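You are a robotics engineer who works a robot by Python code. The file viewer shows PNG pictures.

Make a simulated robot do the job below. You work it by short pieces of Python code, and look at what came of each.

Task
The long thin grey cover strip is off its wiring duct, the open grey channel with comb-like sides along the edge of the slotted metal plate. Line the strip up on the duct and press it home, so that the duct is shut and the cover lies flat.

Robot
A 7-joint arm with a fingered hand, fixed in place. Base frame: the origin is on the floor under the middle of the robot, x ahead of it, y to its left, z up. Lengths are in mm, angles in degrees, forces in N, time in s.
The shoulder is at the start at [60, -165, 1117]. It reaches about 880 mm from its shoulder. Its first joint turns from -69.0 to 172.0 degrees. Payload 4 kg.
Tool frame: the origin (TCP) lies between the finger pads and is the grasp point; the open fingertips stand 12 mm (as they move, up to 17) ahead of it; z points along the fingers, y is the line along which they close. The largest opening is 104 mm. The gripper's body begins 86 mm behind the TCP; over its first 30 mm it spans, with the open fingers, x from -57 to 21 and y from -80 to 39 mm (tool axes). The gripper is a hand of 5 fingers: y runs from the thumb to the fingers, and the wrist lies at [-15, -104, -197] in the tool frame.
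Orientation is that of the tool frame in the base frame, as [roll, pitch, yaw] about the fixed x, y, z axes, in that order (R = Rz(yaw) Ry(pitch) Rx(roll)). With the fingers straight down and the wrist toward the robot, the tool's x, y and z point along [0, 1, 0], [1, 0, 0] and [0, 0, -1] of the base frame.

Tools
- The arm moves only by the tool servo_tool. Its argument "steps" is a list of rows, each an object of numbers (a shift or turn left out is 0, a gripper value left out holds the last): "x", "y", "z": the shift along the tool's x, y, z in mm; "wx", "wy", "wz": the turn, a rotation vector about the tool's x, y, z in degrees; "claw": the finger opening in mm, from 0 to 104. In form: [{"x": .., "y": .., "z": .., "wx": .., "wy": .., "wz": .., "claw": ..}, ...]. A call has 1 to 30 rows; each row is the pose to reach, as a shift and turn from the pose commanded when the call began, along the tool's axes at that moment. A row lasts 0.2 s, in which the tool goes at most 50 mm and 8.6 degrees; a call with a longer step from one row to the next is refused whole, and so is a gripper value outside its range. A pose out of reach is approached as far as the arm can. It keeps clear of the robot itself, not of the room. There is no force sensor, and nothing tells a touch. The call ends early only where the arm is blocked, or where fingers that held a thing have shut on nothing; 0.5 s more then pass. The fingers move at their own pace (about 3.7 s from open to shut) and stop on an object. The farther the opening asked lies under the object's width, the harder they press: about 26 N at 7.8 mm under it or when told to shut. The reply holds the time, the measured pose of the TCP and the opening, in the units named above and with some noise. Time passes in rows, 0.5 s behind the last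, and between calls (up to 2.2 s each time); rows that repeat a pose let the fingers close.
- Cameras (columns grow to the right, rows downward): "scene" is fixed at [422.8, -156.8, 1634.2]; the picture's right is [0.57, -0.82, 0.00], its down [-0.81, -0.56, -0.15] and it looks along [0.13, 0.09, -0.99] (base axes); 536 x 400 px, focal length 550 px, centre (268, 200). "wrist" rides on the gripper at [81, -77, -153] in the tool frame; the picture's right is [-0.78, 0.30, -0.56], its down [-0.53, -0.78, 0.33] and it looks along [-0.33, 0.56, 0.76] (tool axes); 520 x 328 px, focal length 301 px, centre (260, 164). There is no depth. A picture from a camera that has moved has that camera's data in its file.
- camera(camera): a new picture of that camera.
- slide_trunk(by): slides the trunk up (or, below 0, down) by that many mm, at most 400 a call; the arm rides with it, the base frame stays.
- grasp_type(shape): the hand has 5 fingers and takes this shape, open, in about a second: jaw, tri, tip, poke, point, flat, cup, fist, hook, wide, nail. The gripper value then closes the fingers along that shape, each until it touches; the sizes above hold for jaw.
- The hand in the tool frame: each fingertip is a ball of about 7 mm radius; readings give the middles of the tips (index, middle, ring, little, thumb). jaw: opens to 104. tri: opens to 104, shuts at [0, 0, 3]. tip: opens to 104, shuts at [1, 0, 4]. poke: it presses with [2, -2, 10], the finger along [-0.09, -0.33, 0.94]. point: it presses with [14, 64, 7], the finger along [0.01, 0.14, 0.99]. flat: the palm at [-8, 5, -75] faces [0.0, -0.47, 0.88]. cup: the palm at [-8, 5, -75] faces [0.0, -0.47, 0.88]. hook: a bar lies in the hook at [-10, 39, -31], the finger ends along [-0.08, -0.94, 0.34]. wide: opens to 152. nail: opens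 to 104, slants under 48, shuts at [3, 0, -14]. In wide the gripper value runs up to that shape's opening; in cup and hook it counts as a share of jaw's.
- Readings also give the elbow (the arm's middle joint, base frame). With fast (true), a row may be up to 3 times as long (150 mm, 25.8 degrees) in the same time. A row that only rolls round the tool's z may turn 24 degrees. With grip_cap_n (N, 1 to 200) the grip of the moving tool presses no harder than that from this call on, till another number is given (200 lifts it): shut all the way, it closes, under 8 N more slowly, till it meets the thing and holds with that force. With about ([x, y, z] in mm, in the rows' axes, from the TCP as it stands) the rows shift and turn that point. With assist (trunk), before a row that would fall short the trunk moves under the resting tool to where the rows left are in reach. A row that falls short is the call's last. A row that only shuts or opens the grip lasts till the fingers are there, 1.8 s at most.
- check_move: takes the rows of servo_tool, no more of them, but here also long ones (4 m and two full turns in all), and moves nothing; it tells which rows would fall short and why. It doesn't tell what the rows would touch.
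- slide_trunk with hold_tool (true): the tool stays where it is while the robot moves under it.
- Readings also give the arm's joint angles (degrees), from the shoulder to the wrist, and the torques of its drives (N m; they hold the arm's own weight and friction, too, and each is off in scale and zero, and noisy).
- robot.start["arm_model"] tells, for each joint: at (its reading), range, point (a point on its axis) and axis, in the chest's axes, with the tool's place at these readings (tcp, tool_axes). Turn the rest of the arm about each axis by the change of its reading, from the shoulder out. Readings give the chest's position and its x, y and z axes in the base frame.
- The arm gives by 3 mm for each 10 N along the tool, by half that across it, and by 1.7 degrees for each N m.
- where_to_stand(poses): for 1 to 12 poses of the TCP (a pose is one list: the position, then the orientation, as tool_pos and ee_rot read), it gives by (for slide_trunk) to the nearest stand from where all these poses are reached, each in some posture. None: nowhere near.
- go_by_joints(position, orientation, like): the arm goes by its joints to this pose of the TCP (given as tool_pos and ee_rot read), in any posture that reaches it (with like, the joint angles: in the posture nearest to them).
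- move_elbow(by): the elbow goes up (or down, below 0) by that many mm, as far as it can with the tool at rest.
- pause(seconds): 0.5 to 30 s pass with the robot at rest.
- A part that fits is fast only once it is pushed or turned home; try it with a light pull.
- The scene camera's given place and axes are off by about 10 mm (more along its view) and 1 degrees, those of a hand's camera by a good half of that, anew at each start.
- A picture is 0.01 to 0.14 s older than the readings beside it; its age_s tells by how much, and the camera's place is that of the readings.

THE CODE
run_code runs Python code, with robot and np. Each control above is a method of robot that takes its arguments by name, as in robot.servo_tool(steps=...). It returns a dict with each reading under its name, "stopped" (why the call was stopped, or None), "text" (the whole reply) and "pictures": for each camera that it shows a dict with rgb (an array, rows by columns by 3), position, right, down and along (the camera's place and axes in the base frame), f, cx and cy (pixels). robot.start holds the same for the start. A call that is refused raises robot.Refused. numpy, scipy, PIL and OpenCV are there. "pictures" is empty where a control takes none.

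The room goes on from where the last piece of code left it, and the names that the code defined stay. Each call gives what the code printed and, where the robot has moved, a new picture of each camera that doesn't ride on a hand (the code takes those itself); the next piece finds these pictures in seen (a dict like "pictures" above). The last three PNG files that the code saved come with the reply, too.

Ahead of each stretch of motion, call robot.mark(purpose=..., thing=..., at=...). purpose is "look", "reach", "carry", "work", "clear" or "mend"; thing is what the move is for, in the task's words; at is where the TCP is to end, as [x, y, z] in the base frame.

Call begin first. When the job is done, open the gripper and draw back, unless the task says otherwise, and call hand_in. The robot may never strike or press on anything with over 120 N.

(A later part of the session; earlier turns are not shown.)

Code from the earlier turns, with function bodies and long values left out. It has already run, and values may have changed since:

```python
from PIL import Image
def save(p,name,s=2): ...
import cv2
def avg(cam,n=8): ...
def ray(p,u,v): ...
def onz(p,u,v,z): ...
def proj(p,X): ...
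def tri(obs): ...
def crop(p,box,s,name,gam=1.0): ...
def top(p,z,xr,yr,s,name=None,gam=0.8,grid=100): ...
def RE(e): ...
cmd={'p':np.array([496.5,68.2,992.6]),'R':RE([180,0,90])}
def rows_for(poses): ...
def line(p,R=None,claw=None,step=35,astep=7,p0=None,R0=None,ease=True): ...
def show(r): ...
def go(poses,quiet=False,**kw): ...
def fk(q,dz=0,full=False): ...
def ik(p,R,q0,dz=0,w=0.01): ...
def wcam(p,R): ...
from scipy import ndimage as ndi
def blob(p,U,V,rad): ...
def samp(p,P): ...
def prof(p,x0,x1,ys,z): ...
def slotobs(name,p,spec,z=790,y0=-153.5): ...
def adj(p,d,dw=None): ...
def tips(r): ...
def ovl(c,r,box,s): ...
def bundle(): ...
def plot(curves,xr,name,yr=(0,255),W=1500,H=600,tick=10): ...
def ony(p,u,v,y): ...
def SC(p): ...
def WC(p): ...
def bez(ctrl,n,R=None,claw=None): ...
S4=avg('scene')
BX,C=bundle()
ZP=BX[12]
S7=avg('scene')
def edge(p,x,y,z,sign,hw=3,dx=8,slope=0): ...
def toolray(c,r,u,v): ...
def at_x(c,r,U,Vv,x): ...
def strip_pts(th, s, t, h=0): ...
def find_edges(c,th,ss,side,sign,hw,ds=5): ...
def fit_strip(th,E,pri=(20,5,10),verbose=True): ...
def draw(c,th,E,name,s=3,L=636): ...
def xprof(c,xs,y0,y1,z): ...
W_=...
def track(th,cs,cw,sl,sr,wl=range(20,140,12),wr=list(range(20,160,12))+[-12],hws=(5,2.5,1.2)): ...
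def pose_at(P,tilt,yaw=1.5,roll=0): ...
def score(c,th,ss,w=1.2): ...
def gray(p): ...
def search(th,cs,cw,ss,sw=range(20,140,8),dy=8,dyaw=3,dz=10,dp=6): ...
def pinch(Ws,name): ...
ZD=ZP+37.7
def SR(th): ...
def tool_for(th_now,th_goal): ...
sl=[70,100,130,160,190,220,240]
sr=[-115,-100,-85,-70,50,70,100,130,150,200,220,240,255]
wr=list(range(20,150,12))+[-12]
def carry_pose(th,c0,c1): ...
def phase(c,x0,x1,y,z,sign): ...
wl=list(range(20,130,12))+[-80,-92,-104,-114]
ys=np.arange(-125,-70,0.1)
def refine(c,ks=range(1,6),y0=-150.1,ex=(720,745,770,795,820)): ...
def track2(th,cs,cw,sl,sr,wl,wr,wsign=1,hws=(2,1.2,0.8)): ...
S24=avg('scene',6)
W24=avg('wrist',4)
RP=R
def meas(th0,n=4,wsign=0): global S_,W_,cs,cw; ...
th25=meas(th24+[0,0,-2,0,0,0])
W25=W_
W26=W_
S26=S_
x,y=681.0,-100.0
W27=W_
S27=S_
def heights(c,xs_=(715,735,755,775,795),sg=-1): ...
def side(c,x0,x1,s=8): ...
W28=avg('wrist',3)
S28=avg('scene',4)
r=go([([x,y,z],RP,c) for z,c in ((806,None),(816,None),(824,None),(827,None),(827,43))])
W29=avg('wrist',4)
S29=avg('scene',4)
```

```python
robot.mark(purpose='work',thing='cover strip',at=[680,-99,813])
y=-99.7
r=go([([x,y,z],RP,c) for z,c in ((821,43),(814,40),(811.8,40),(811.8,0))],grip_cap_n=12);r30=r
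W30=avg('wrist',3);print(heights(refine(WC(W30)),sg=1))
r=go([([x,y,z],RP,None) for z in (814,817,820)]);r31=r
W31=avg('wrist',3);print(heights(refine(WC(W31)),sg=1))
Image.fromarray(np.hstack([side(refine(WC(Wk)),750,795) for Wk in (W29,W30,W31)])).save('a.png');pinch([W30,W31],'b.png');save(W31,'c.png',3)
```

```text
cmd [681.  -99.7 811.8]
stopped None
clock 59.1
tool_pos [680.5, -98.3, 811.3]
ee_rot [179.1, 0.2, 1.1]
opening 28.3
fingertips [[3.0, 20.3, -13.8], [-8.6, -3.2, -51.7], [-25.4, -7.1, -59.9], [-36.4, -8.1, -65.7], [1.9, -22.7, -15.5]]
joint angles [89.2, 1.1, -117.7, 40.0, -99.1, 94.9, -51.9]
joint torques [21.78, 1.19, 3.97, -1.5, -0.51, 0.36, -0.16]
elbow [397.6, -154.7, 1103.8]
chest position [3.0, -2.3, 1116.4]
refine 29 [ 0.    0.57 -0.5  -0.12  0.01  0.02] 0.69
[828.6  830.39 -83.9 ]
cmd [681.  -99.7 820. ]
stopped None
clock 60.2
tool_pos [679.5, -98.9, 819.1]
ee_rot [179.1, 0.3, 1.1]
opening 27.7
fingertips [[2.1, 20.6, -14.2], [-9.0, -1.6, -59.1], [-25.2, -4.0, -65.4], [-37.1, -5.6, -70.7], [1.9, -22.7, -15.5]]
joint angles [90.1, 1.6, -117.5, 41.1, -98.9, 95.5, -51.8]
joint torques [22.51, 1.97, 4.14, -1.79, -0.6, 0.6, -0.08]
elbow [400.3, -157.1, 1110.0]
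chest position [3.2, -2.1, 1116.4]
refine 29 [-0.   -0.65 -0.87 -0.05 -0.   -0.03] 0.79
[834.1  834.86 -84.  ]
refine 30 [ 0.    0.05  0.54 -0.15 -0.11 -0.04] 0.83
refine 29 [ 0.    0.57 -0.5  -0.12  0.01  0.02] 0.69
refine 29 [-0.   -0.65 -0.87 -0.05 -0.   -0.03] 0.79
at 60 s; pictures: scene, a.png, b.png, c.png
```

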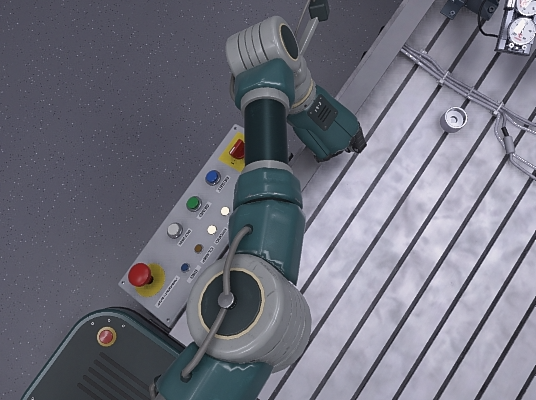

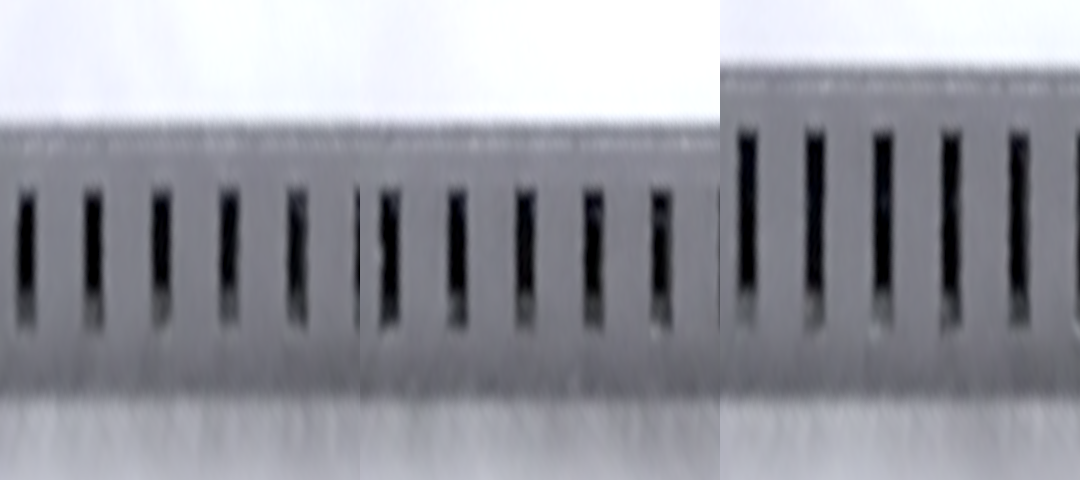

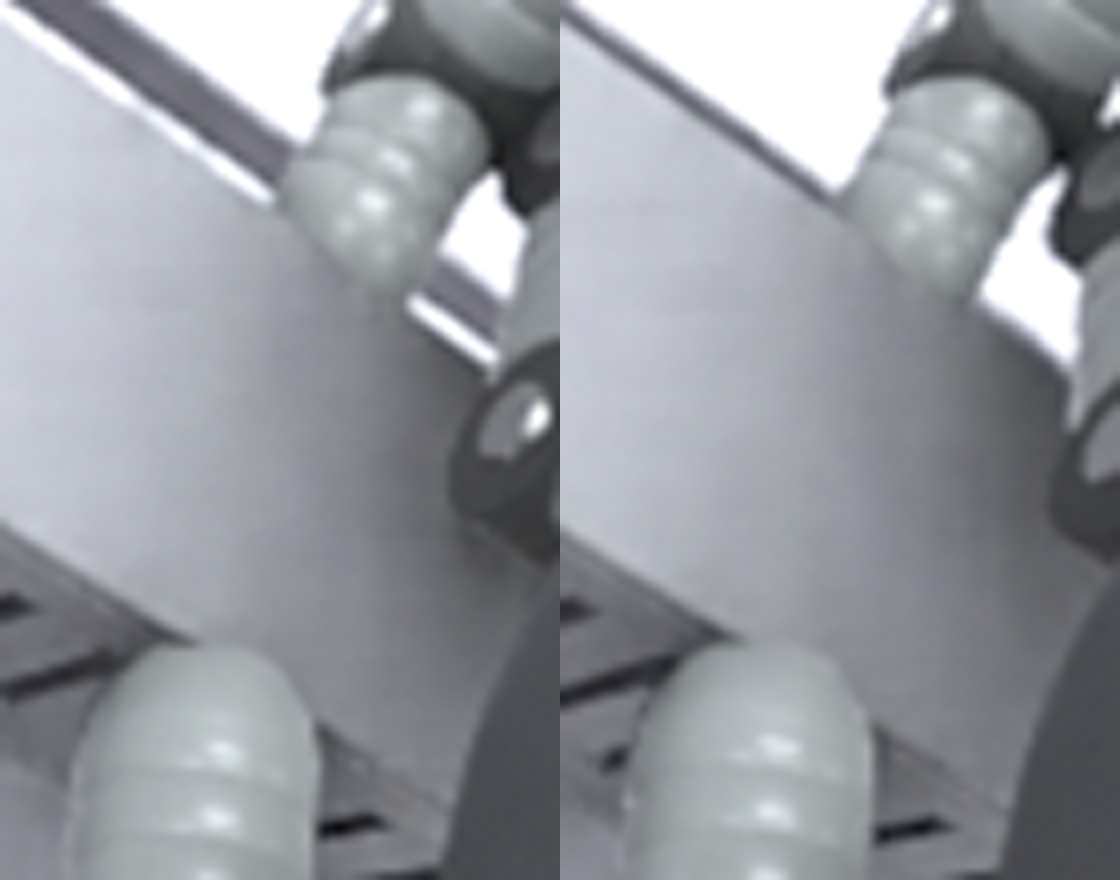

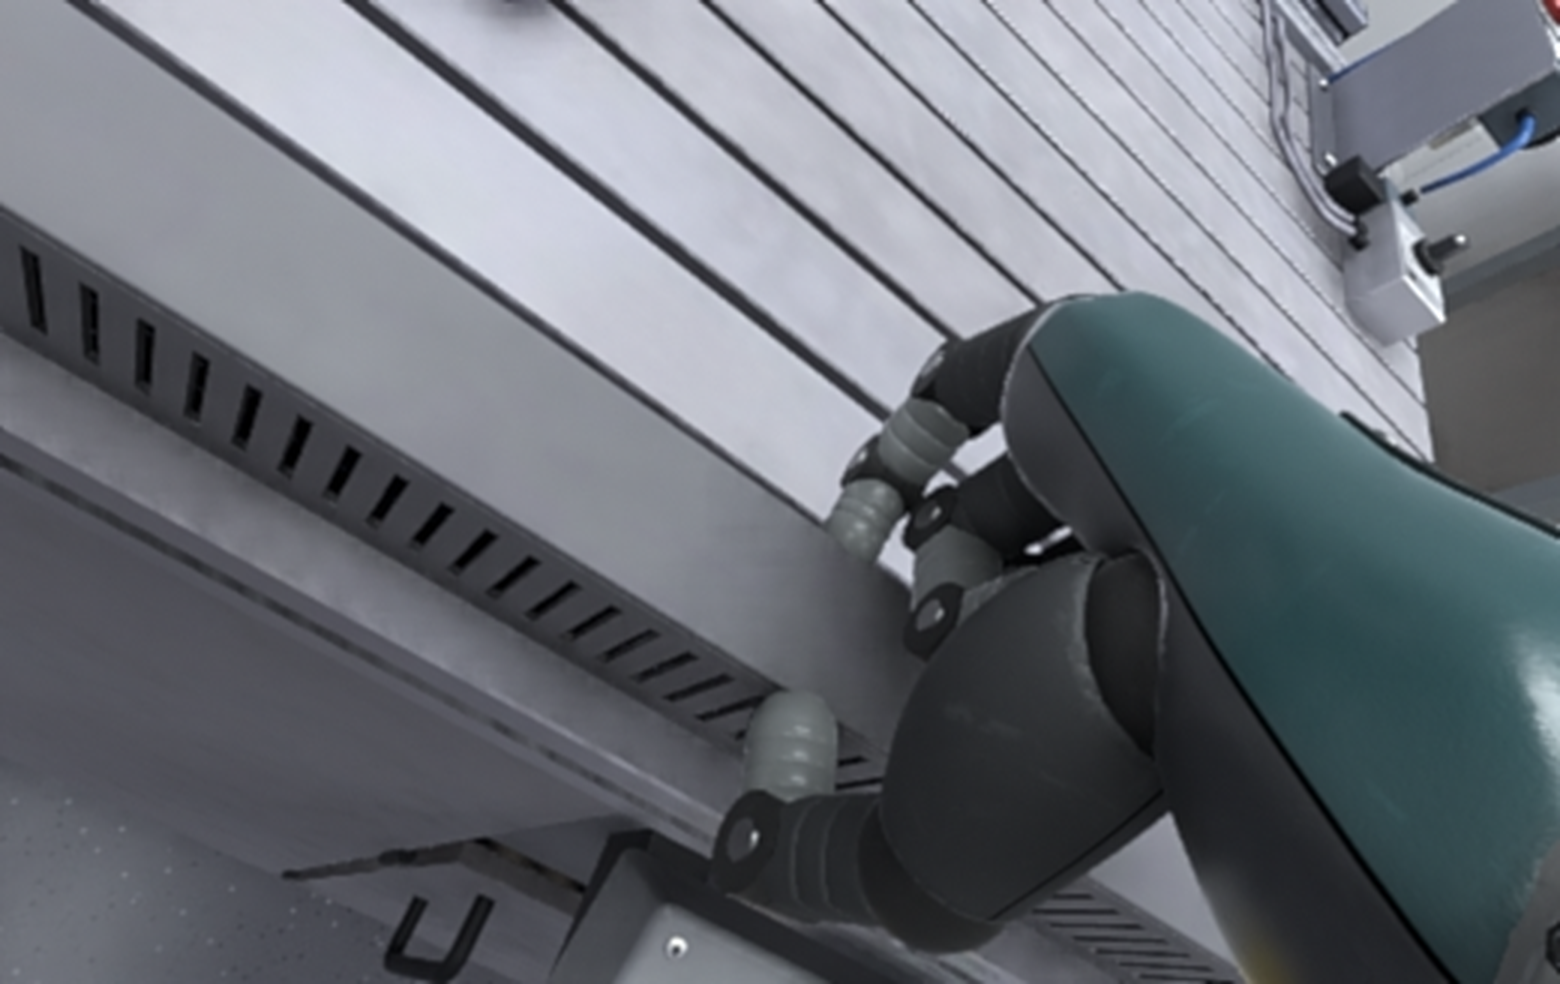

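```python
g=cmd['p'].copy();G1=g.copy()
S31=avg('scene',4);cw31=refine(WC(W31));cw30=refine(WC(W30))
th31=track2(np.array([681,-98.5,835,-0.1,0,0]),SC(S31),cw31,sl,sr,wl,wr)
for c in (cw30,cw31): print(c['position'],phase(c,710,810,-83.7,807,-1))
robot.mark(purpose='mend',thing='cover strip',at=[631,-99,834])
r=go(bez([g+[0,0,14],g+[-15,0,15],g+[-50,0,14]],7));r32=r
S32=avg('scene',8);W32=avg('wrist',4)
top(SC(S32),849,(270,420),(-170,-50),7,'b.png',grid=20)
```

```text
refine 29 [-0.   -0.65 -0.87 -0.05 -0.   -0.03] 0.79
refine 29 [ 0.    0.57 -0.5  -0.12  0.01  0.02] 0.69
pose [681.   -98.02 837.65  -0.21  -0.9    0.85] sd [0.14 0.26 0.05 0.1  0.18] n 36 outl 0 med 0.04
[[362.04 -96.84 842.66]
 [999.96 -99.2  832.64]]
[760.47 -14.98 962.37] -3.61
[760.57 -15.3  970.19] -3.93
cmd [631.  -99.7 834. ]
stopped None
clock 62.1
tool_pos [629.9, -99.5, 835.3]
ee_rot [179.1, 0.2, 1.1]
opening 27.7
fingertips [[2.1, 20.6, -14.2], [-9.0, -1.6, -59.1], [-24.9, -4.0, -65.8], [-37.1, -5.6, -70.7], [1.9, -22.7, -15.5]]
joint angles [95.2, 10.1, -116.6, 63.4, -97.7, 98.9, -39.5]
joint torques [21.52, 2.02, 6.19, -1.42, -0.45, 0.7, -0.11]
elbow [396.3, -207.4, 1140.1]
chest position [3.0, -2.3, 1116.4]
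at 62 s; pictures: scene, a.png, b.png
```

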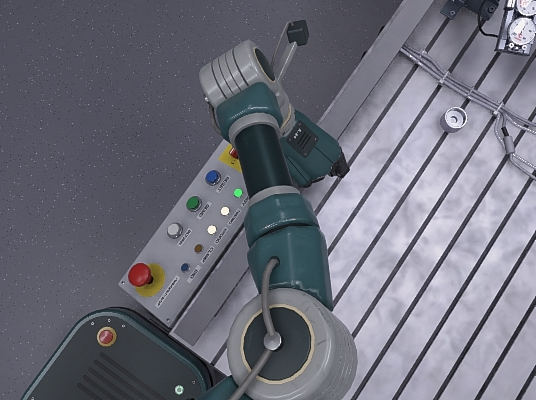

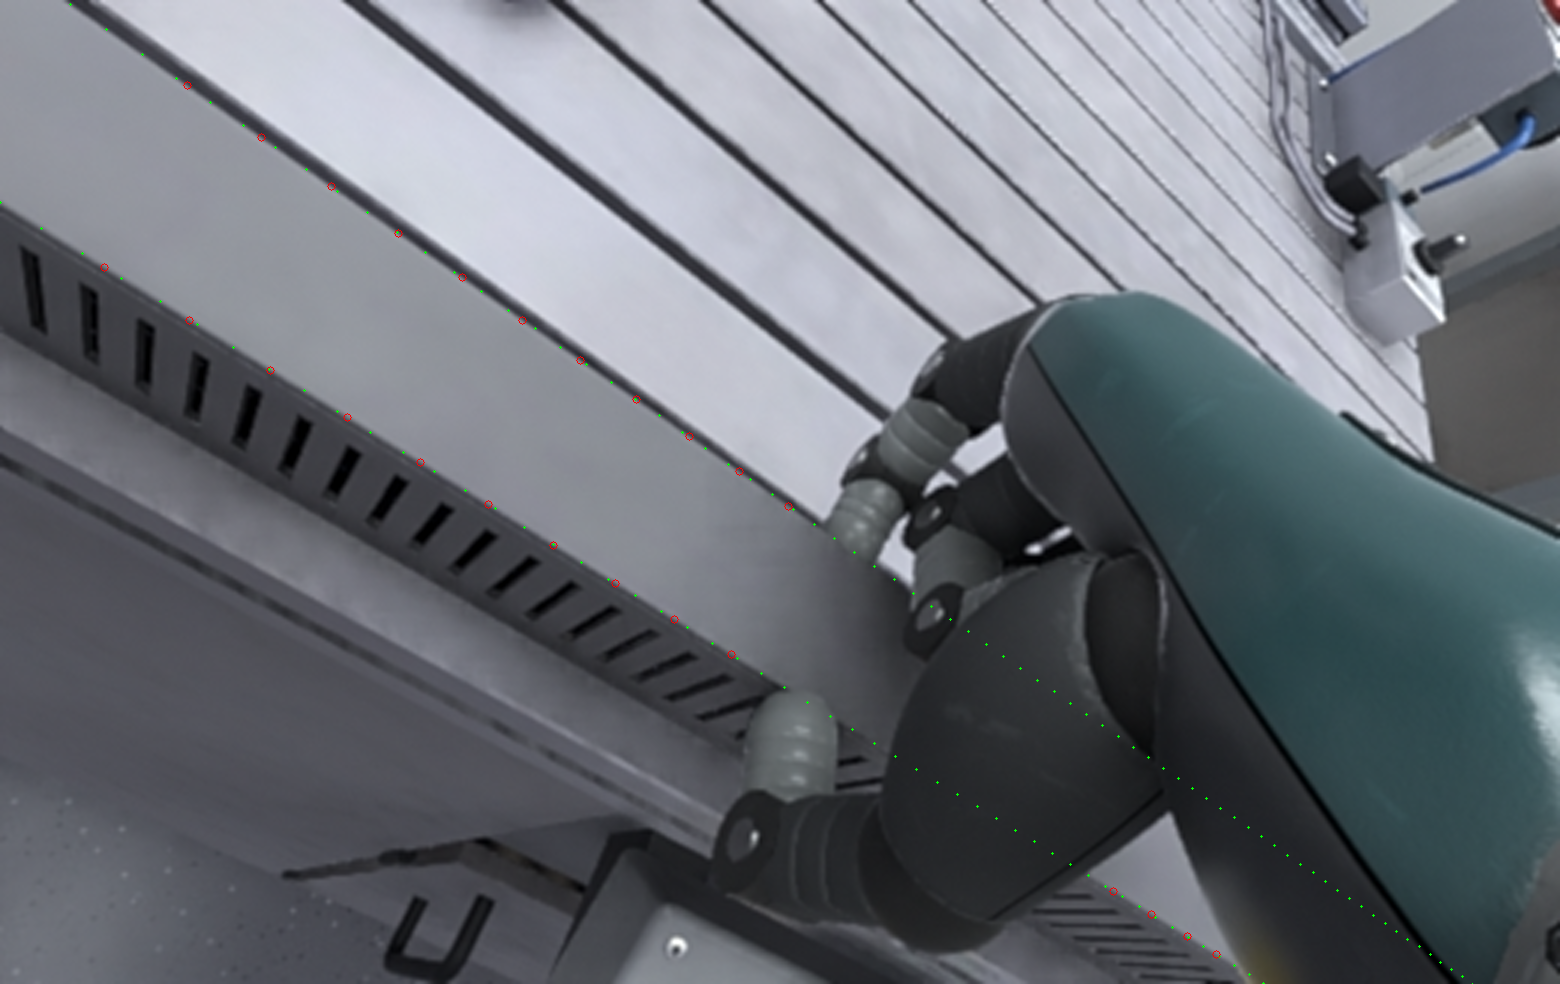

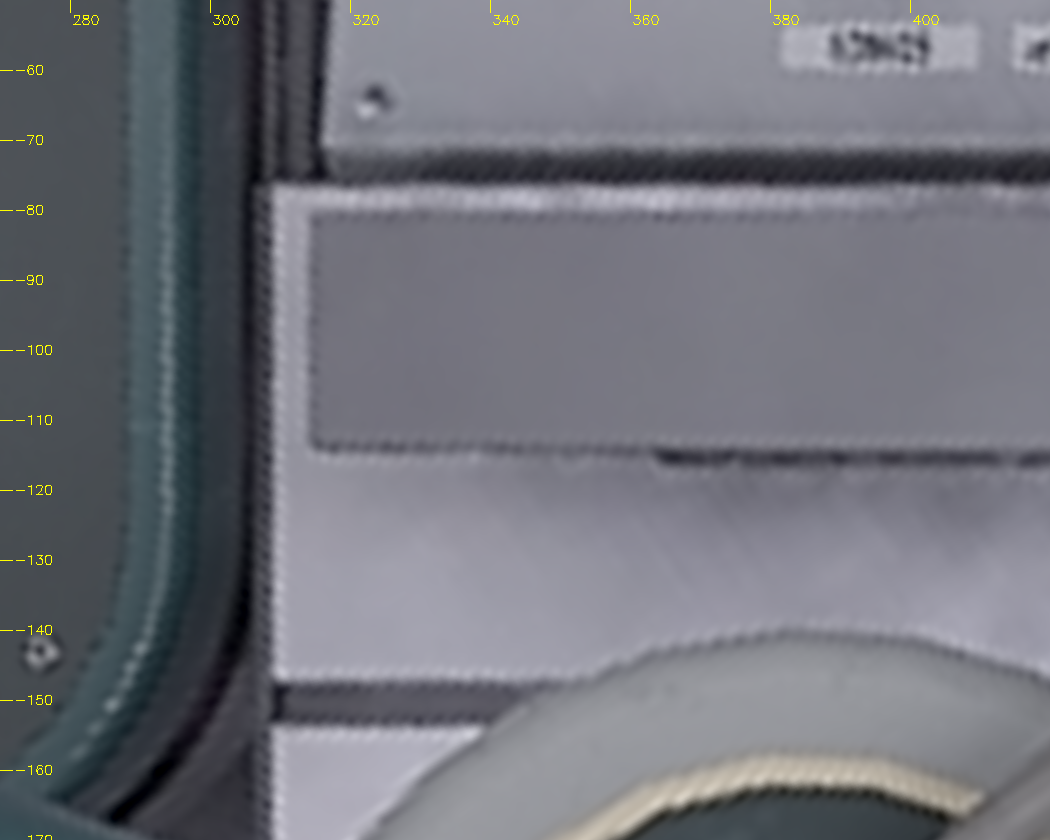

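```python
cs,cw=SC(S32),refine(WC(W32),ex=(670,695,720,745,770));cw32=cw
th=np.array([634,-98,851.5,-0.2,-0.9,0])
for hw in (3,1.5,0.8):
    E=find_edges(cs,th,[-305,-295,-285],1,1,hw)+find_edges(cs,th,[-305,-295,-285],-1,-1,hw)+find_edges(cs,th,[-200,-160,-120,80,120,160,200,250,280],-1,1,hw)+find_edges(cw,th,wl,1,-1,hw)+find_edges(cw,th,wr,-1,-1,hw)
    th=fit_strip(th,E,pri=(20,5,1.5))
th32=th;draw(cs,th,E,'a.png',L=638)
ss=np.arange(-335,-300,0.05);g=samp(cs,strip_pts(th,ss[:,None],np.linspace(-12,12,49)[None])).mean(1)
d=ndi.gaussian_filter1d(g,8,order=1);i=np.argmin(np.where(ss>-323,d,0));print('near end s',ss[i],strip_pts(th,ss[i],0))
xx=np.arange(350,380,0.05)
cur=[]
for S in (S4,S7):
    g2=xprof(SC(S),xx,-108,-90,ZP+2);d=ndi.gaussian_filter1d(g2,8,order=1);print('duct floor end',xx[np.argmin(d)]);cur.append((xx,g2))
cur.append((xx,xprof(SC(S4),xx,-113.2,-111.8,ZD)));cur.append((xx,xprof(C['W3'],xx,-85.5,-84,ZD)))
plot(cur,(350,380),'c.png',tick=1,yr=(20,180))
print(cw32['position'],phase(cw32,660,760,-83.7,807,-1),'shift',cw32['position']-cw31['position'])
top(cs,846,(860,980),(-150,-60),8,'b.png',grid=20)
```

```text
refine 33 [ 0.    0.71 -0.79  0.12 -0.03 -0.  ] 0.68
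pose [634.   -98.3  853.1   -0.18  -0.11   1.16] sd [0.09 0.18 0.02 0.07 0.19] n 35 outl 2 med 0.23
pose [634.   -98.3  853.06  -0.18  -0.09   1.16] sd [0.09 0.16 0.02 0.06 0.17] n 39 outl 3 med 0.09
pose [634.   -98.28 853.08  -0.18  -0.09   1.18] sd [0.09 0.16 0.02 0.05 0.18] n 37 outl 1 med 0.05
near end s -319.39999999999645 [314.6  -97.26 853.57]
duct floor end 359.95000000000226
duct floor end 359.95000000000226
[710.17 -15.43 986.37] -4.16 shift [-50.4   -0.13  16.17]
at 62 s; pictures: a.png, c.png, b.png
```

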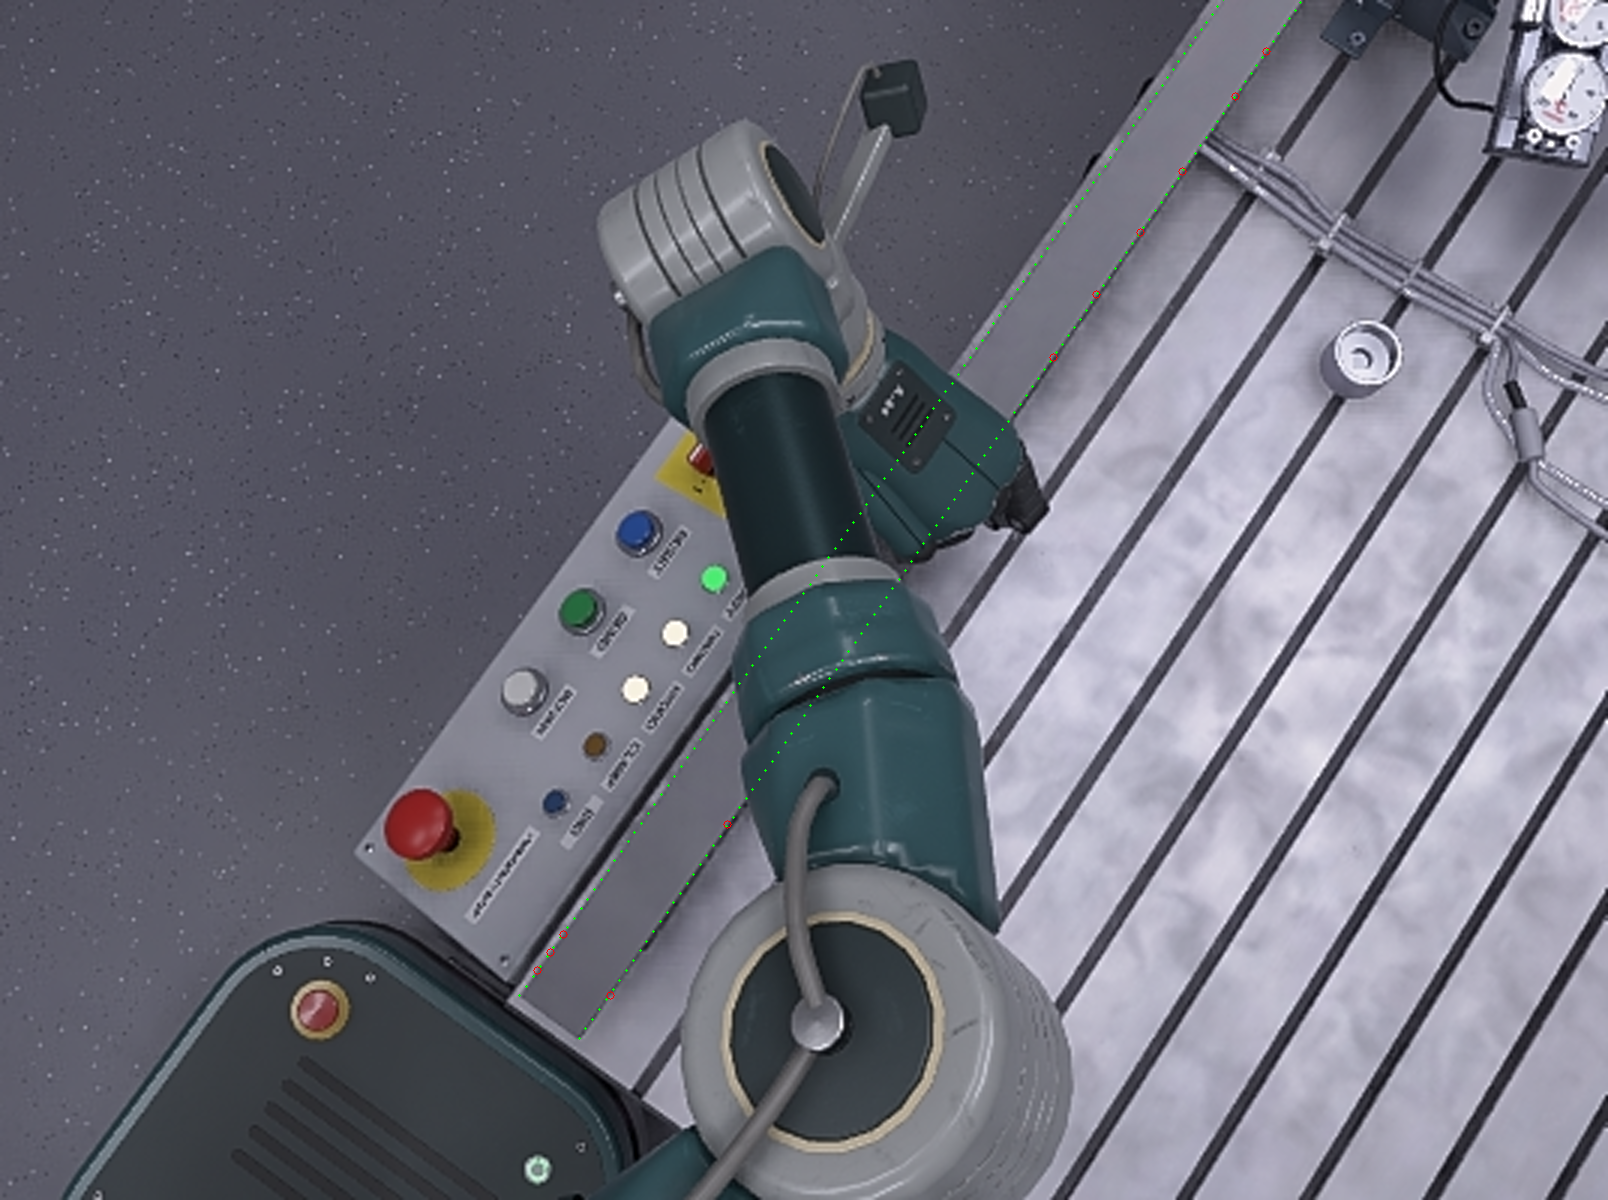

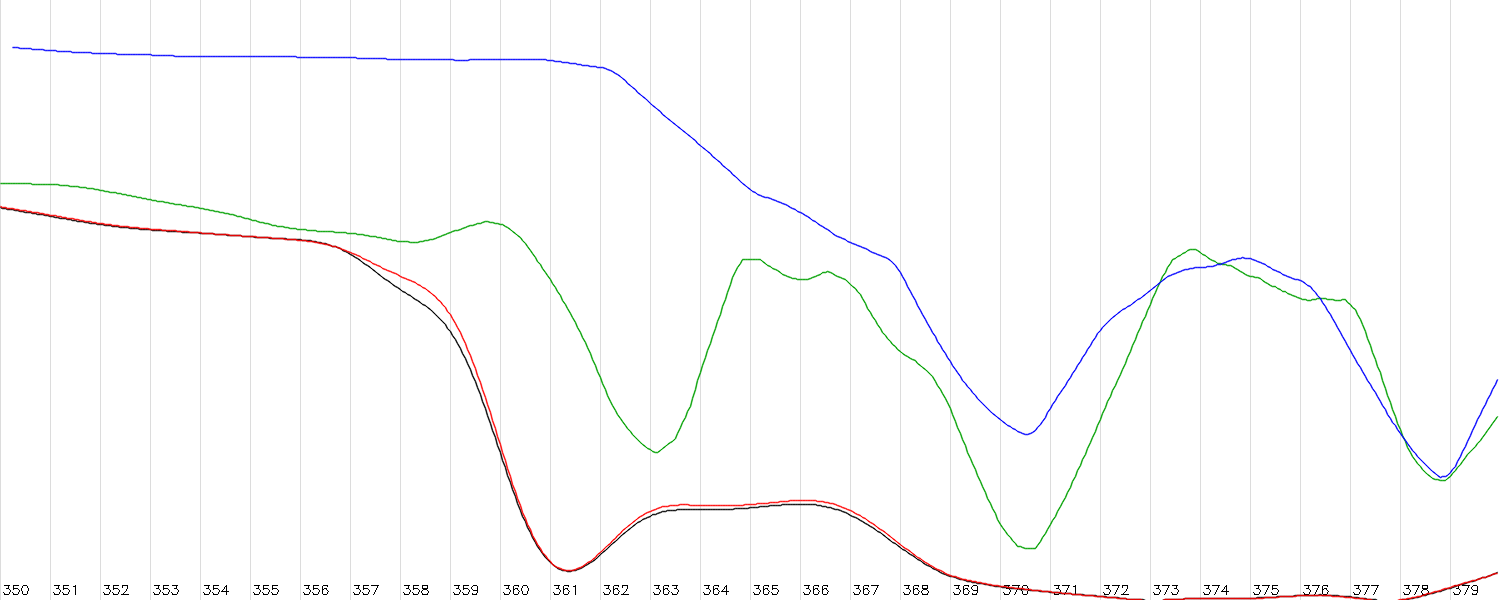

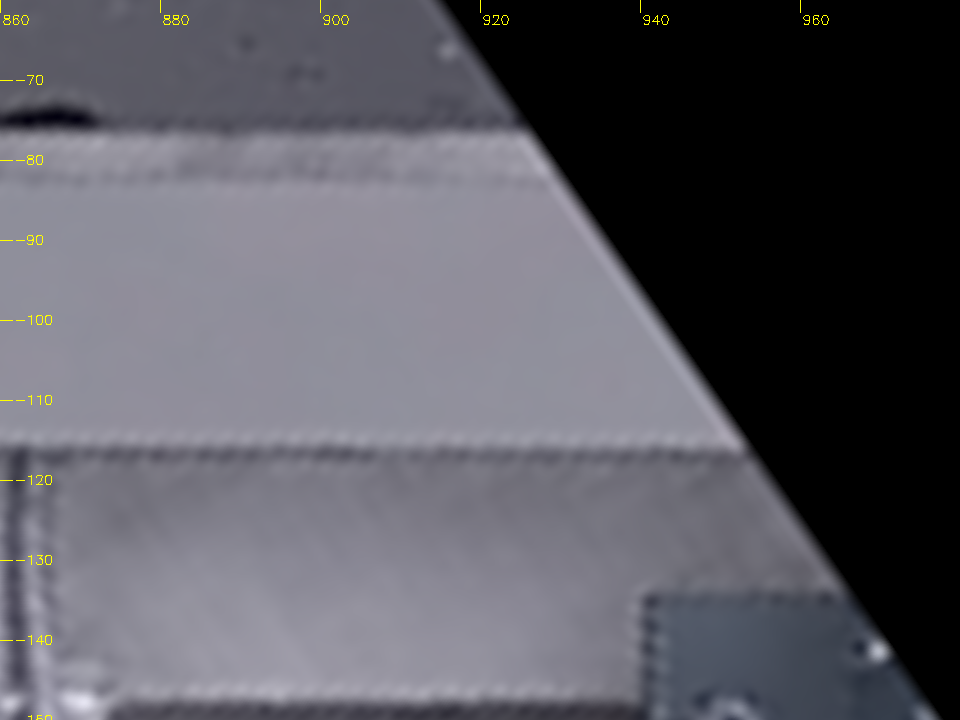

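```python
c=C['W0']
X,Z=np.meshgrid(np.arange(965,1025,1/10),np.arange(840,780,-1/10));uv=proj(c,np.stack([X,np.full_like(X,-83.8),Z],-1)).astype(np.float32)-0.5
a=cv2.remap(np.asarray(c['rgb'],np.float32),uv[...,0],uv[...,1],cv2.INTER_CUBIC);a=np.clip((a-40)*2,0,255).astype(np.uint8).copy()
for x_ in range(970,1025,10): cv2.line(a,((x_-965)*10,0),((x_-965)*10,20),(255,0,0));cv2.putText(a,str(x_),((x_-965)*10,35),0,0.45,(255,0,0))
Image.fromarray(a).save('a.png')
xx=np.arange(985,1015,0.1)
for z in (791,793,795,797,799,802,806,810,815,820,824):
    g=samp(c,np.stack([xx,np.full_like(xx,-83.8),np.full_like(xx,z)],-1));lo=80;hi=g[-20:].mean();lo=g.min();i=np.argmax(g>(lo+hi)/2);print(z,xx[i].round(1),lo.round(0),hi.round(0))
H=8.2
xx=np.arange(220,245,0.05);g=xprof(C['W3'],xx,-172,-158,ZP+H);xn=xx[np.argmax(ndi.gaussian_filter1d(g,15,order=1))]
xx=np.arange(860,872,0.05);g=xprof(C['S'],xx,-170,-158,ZP+H);xf=xx[np.argmin(ndi.gaussian_filter1d(g,8,order=1))];print('strip',xn,xf,xf-xn)
xx=np.arange(290,310,0.05)
for n,cc,y0,y1 in (('W3',C['W3'],-118,-104),('S',SC(S4),-135,-90)):
    g=xprof(cc,xx,y0,y1,ZP);print('plate end',n,xx[np.nanargmax(ndi.gaussian_filter1d(g,10,order=1))])
```

```text
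791 997.4 112.0 150.0
793 995.2 89.0 149.0
795 993.8 76.0 146.0
797 992.9 66.0 143.0
799 993.7 71.0 143.0
802 994.5 70.0 142.0
806 994.6 69.0 140.0
810 993.8 75.0 138.0
815 994.6 73.0 136.0
820 995.4 74.0 137.0
824 996.1 82.0 139.0
strip 231.0000000000025 868.2999999999925 637.29999999999
plate end W3 299.2500000000021
plate end S 299.95000000000226
at 62 s; pictures: a.png
```

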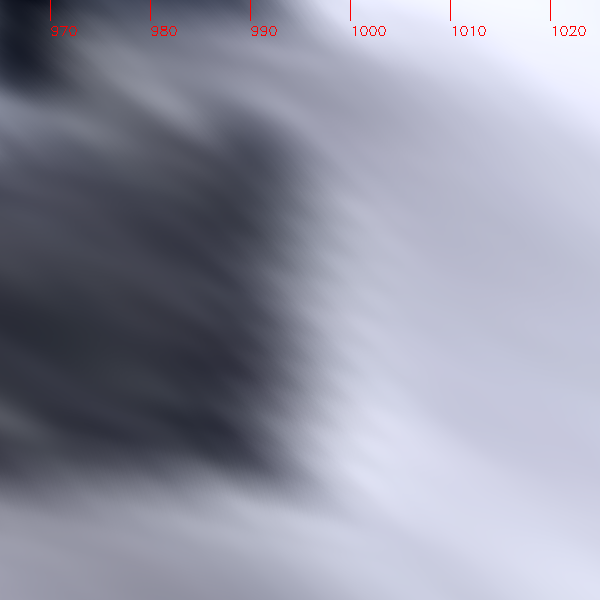

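```python
SL_=637.3
th32c=th32.copy();th32c[0]=314.6+SL_/2;th32c[1]=-98.45;th32c[5]=0.7
goal=np.array([361.6+SL_/2,-98.65,838.5,-0.02,0,0])
p,R=tool_for(th32c,goal);g=cmd['p'].copy();print(p)
robot.mark(purpose='carry',thing='cover strip',at=[float(p[0]),float(p[1]),812])
r=go(bez([g+[35,0,0],p+[0,0,12],p],7,R=R));r33=r
def wrap(a): return (a+4.248)%8.496-4.248
ex32=wrap(phase(cw32,660,760,-83.7,807,-1)+4.248)
def near_end(c):
    k=carry_pose(th32c,cw32,c);ex=wrap(phase(c,710,810,-83.7,807,-1)+4.248);print('kin',k,'near end',k[0]-SL_/2-ex+ex32)
th33=meas(goal,n=6,wsign=1);near_end(cw);W33=W_;S33=S_
def dips(S,z):
    c=SC(S);o=[]
    for x in (590,760,820,905):
        yy=np.arange(-120,-112,0.05);g=ndi.gaussian_filter1d(prof(c,x-15,x+15,yy,z),6);o.append(yy[np.argmin(g)])
    print('right dips',np.round(o,2),np.polyfit(np.array([590,760,820,905])-681,o,1)*[57.3,1])
dips(S33,th33[2]);dips(S29,830);dips(S24,831.3)
```

```text
[ 678.03 -100.14  819.43]
cmd [ 678.  -100.1  819.4]
stopped None
clock 63.8
tool_pos [678.4, -98.8, 819.5]
ee_rot [178.5, 0.0, 1.6]
opening 27.7
fingertips [[2.1, 20.6, -14.2], [-9.0, -1.6, -59.1], [-24.9, -4.0, -65.8], [-37.1, -5.6, -70.7], [1.9, -22.7, -15.5]]
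joint angles [90.3, 2.1, -117.7, 42.8, -99.5, 95.8, -51.0]
joint torques [22.09, 1.09, 3.89, -1.68, -0.78, 0.46, -0.08]
elbow [401.0, -160.1, 1109.1]
chest position [3.2, -2.1, 1116.4]
refine 30 [-0.   -0.19  0.16 -0.1  -0.17 -0.04] 0.79
pose [680.25 -98.24 838.14   0.17   0.05   1.35] sd [0.14 0.25 0.05 0.1  0.2 ] n 36 outl 1 med 0.1
[[361.25 -99.16 837.86]
 [999.25 -97.32 838.43]]
edge z [ -0.31 837.78]
kin [682.   -98.96 837.34   0.36   0.08  -0.03] near end 361.8336414607604
right dips [-116.3  -116.   -115.95 -115.8 ] [   0.09 -116.15]
right dips [-115.35 -115.7  -115.85 -116.3 ] [  -0.16 -115.55]
right dips [-116.2  -116.5  -116.75 -117.25] [  -0.18 -116.4 ]
at 64 s; pictures: scene, a.png
```

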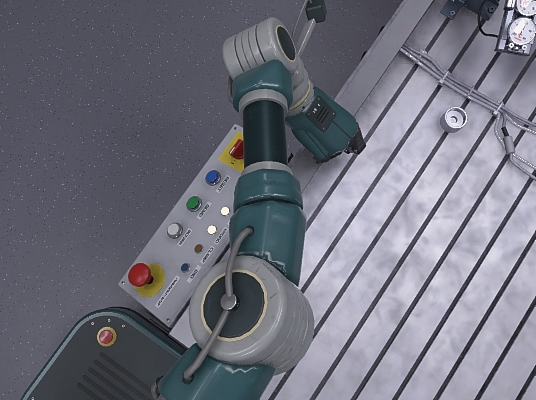

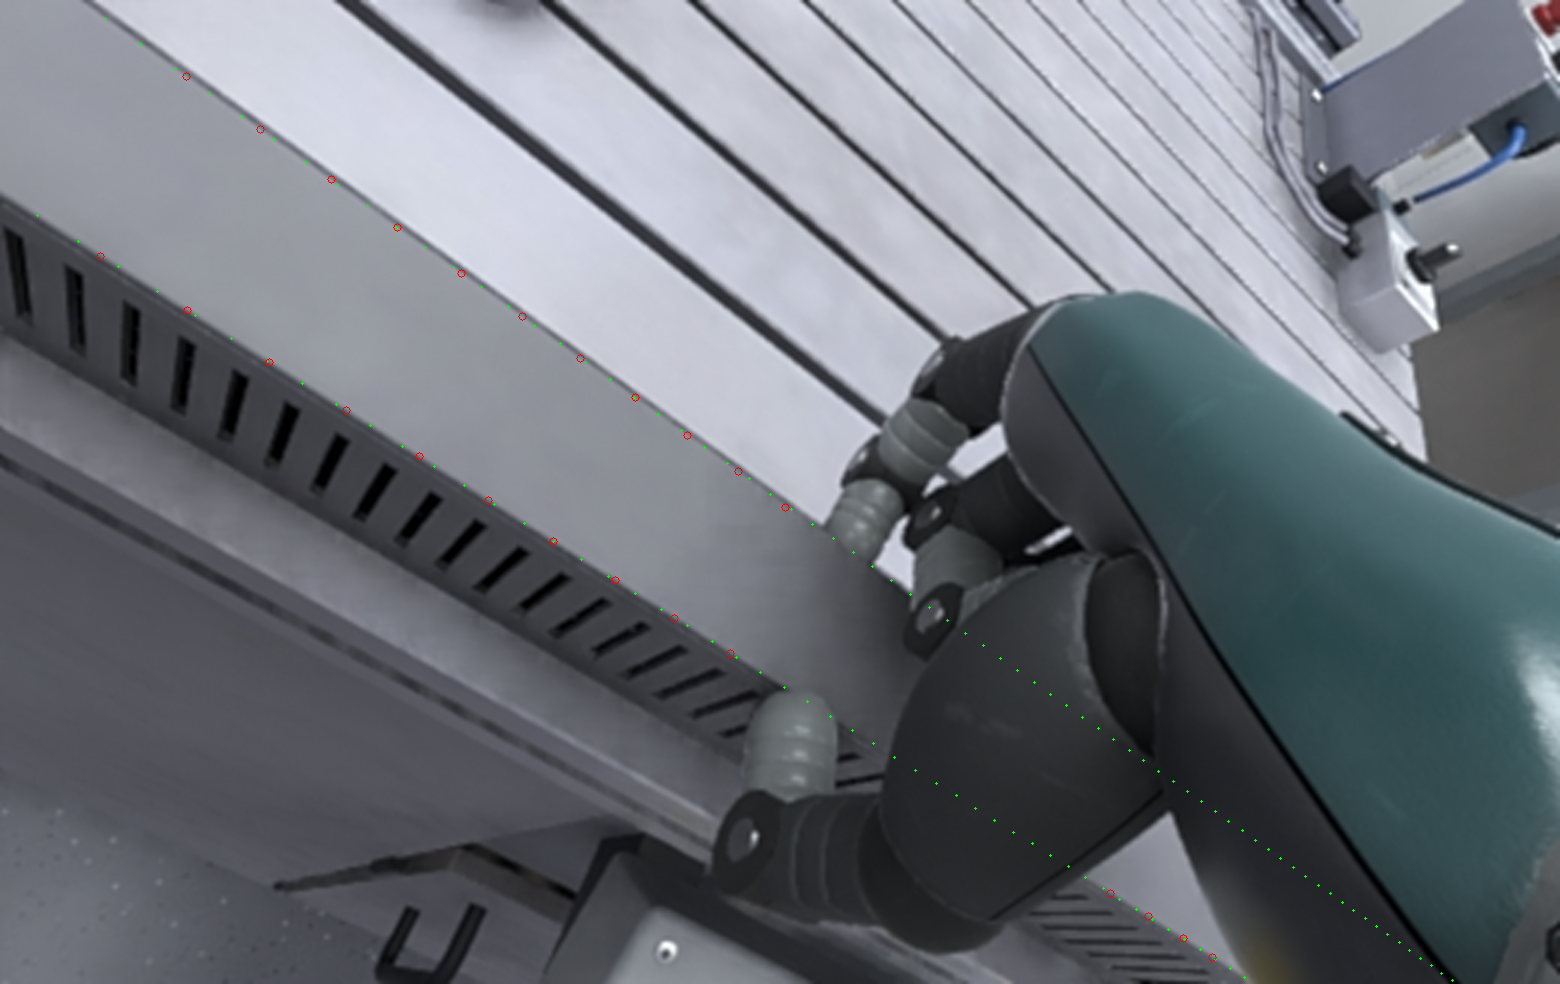

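```python
now=np.array([680.45,-98.6,838,0.13,0.05,0]);goal=np.array([680.1,-98.65,830,-0.02,0,0])
p,R=tool_for(now,goal);PS,RS=p.copy(),R
r=go([(p+[0,0,h],R,None) for h in (6.5,4.5,2.2,0,-2)]);r34=r
th34=meas(goal,n=6,wsign=-1);near_end(cw);W34=W_;S34=S_;dips(S34,830);print(heights(cw,sg=-1))
```

```text
cmd [ 677.7 -100.2  809.4]
stopped None
clock 65.1
tool_pos [676.4, -100.1, 814.7]
ee_rot [178.5, -0.2, 1.6]
opening 28.6
fingertips [[2.1, 20.6, -14.2], [-9.0, -1.6, -59.1], [-24.9, -4.0, -65.8], [-37.1, -5.6, -70.7], [1.8, -21.9, -16.7]]
joint angles [89.7, 2.0, -117.8, 42.3, -99.8, 95.1, -50.8]
joint torques [15.47, 1.73, 2.38, -1.59, -0.07, -0.06, -0.23]
elbow [401.6, -158.8, 1101.0]
chest position [1.5, -1.6, 1117.3]
refine 30 [ 0.    0.67  0.01 -0.13 -0.03 -0.02] 0.74
pose [680.1  -98.4  832.65   0.21   1.71  -0.55] sd [0.14 0.46 0.05 0.13 1.5 ] n 22 outl 6 med 0.25
[[361.24 -99.57 823.15]
 [998.96 -97.22 842.15]]
edge z [  1.46 832.15]
kin [680.36 -98.94 832.29   0.18   0.26   0.02] near end 361.0850135027439
right dips [-116.65 -115.75 -115.5  -115.3 ] [   0.25 -116.19]
[833.87 831.7  -84.  ]
at 65 s; pictures: scene, a.png
```

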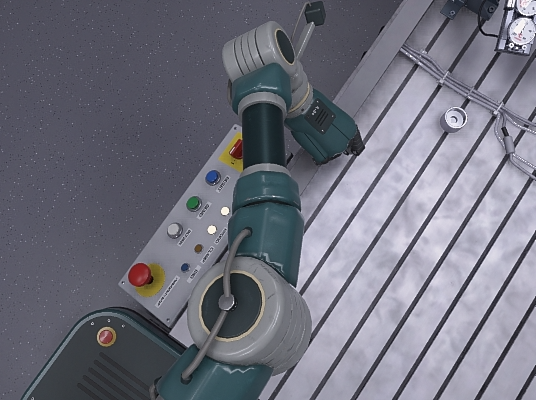

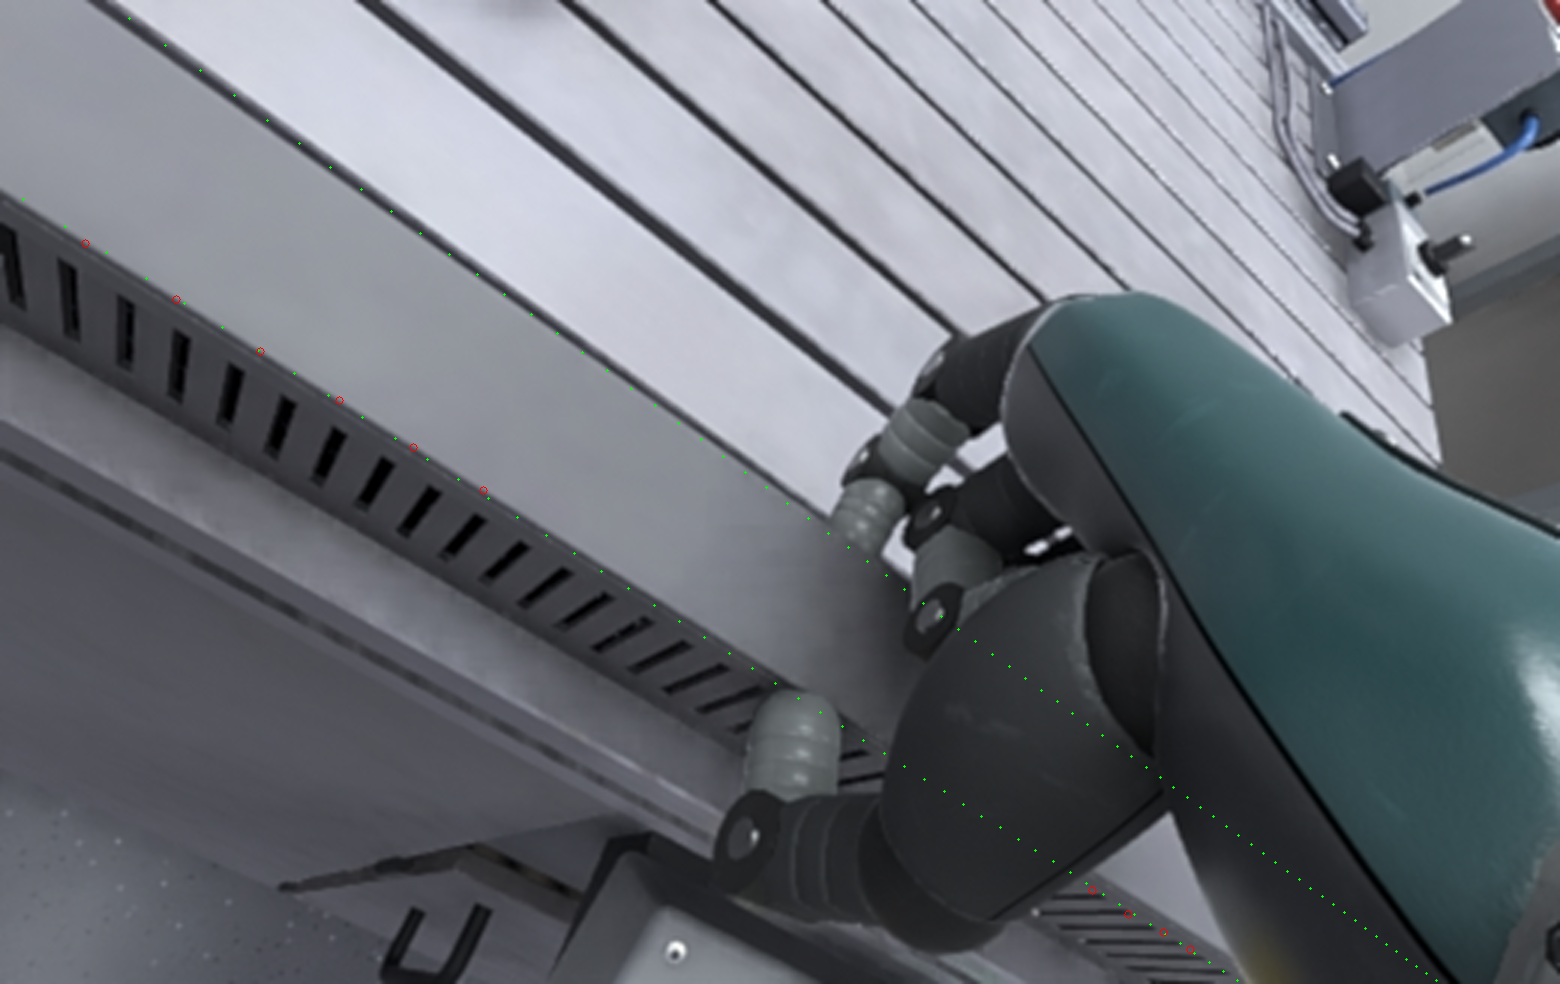

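```python
th34=track2(np.array([680,-98.4,834.5,0.22,0,0]),cs,cw,sl,sr,wl,wr,wsign=1,hws=(2,1.2,0.8));dips(S34,th34[2])
plot([(ys,prof(cs,x-15,x+15,ys,th34[2])) for x in (590,760,820,905)],(-125,-70),'c.png',tick=2,yr=(40,160));pinch([W33,W34],'b.png')
```

```text
pose [680.   -98.53 835.56   0.32  -0.09   1.29] sd [0.12 0.22 0.04 0.09 0.18] n 37 outl 0 med 0.04
[[ 361.01 -100.3   836.05]
 [ 998.99  -96.77  835.07]]
right dips [-116.9  -116.05 -115.8  -115.55] [   0.25 -116.46]
at 65 s; pictures: a.png, c.png, b.png
```

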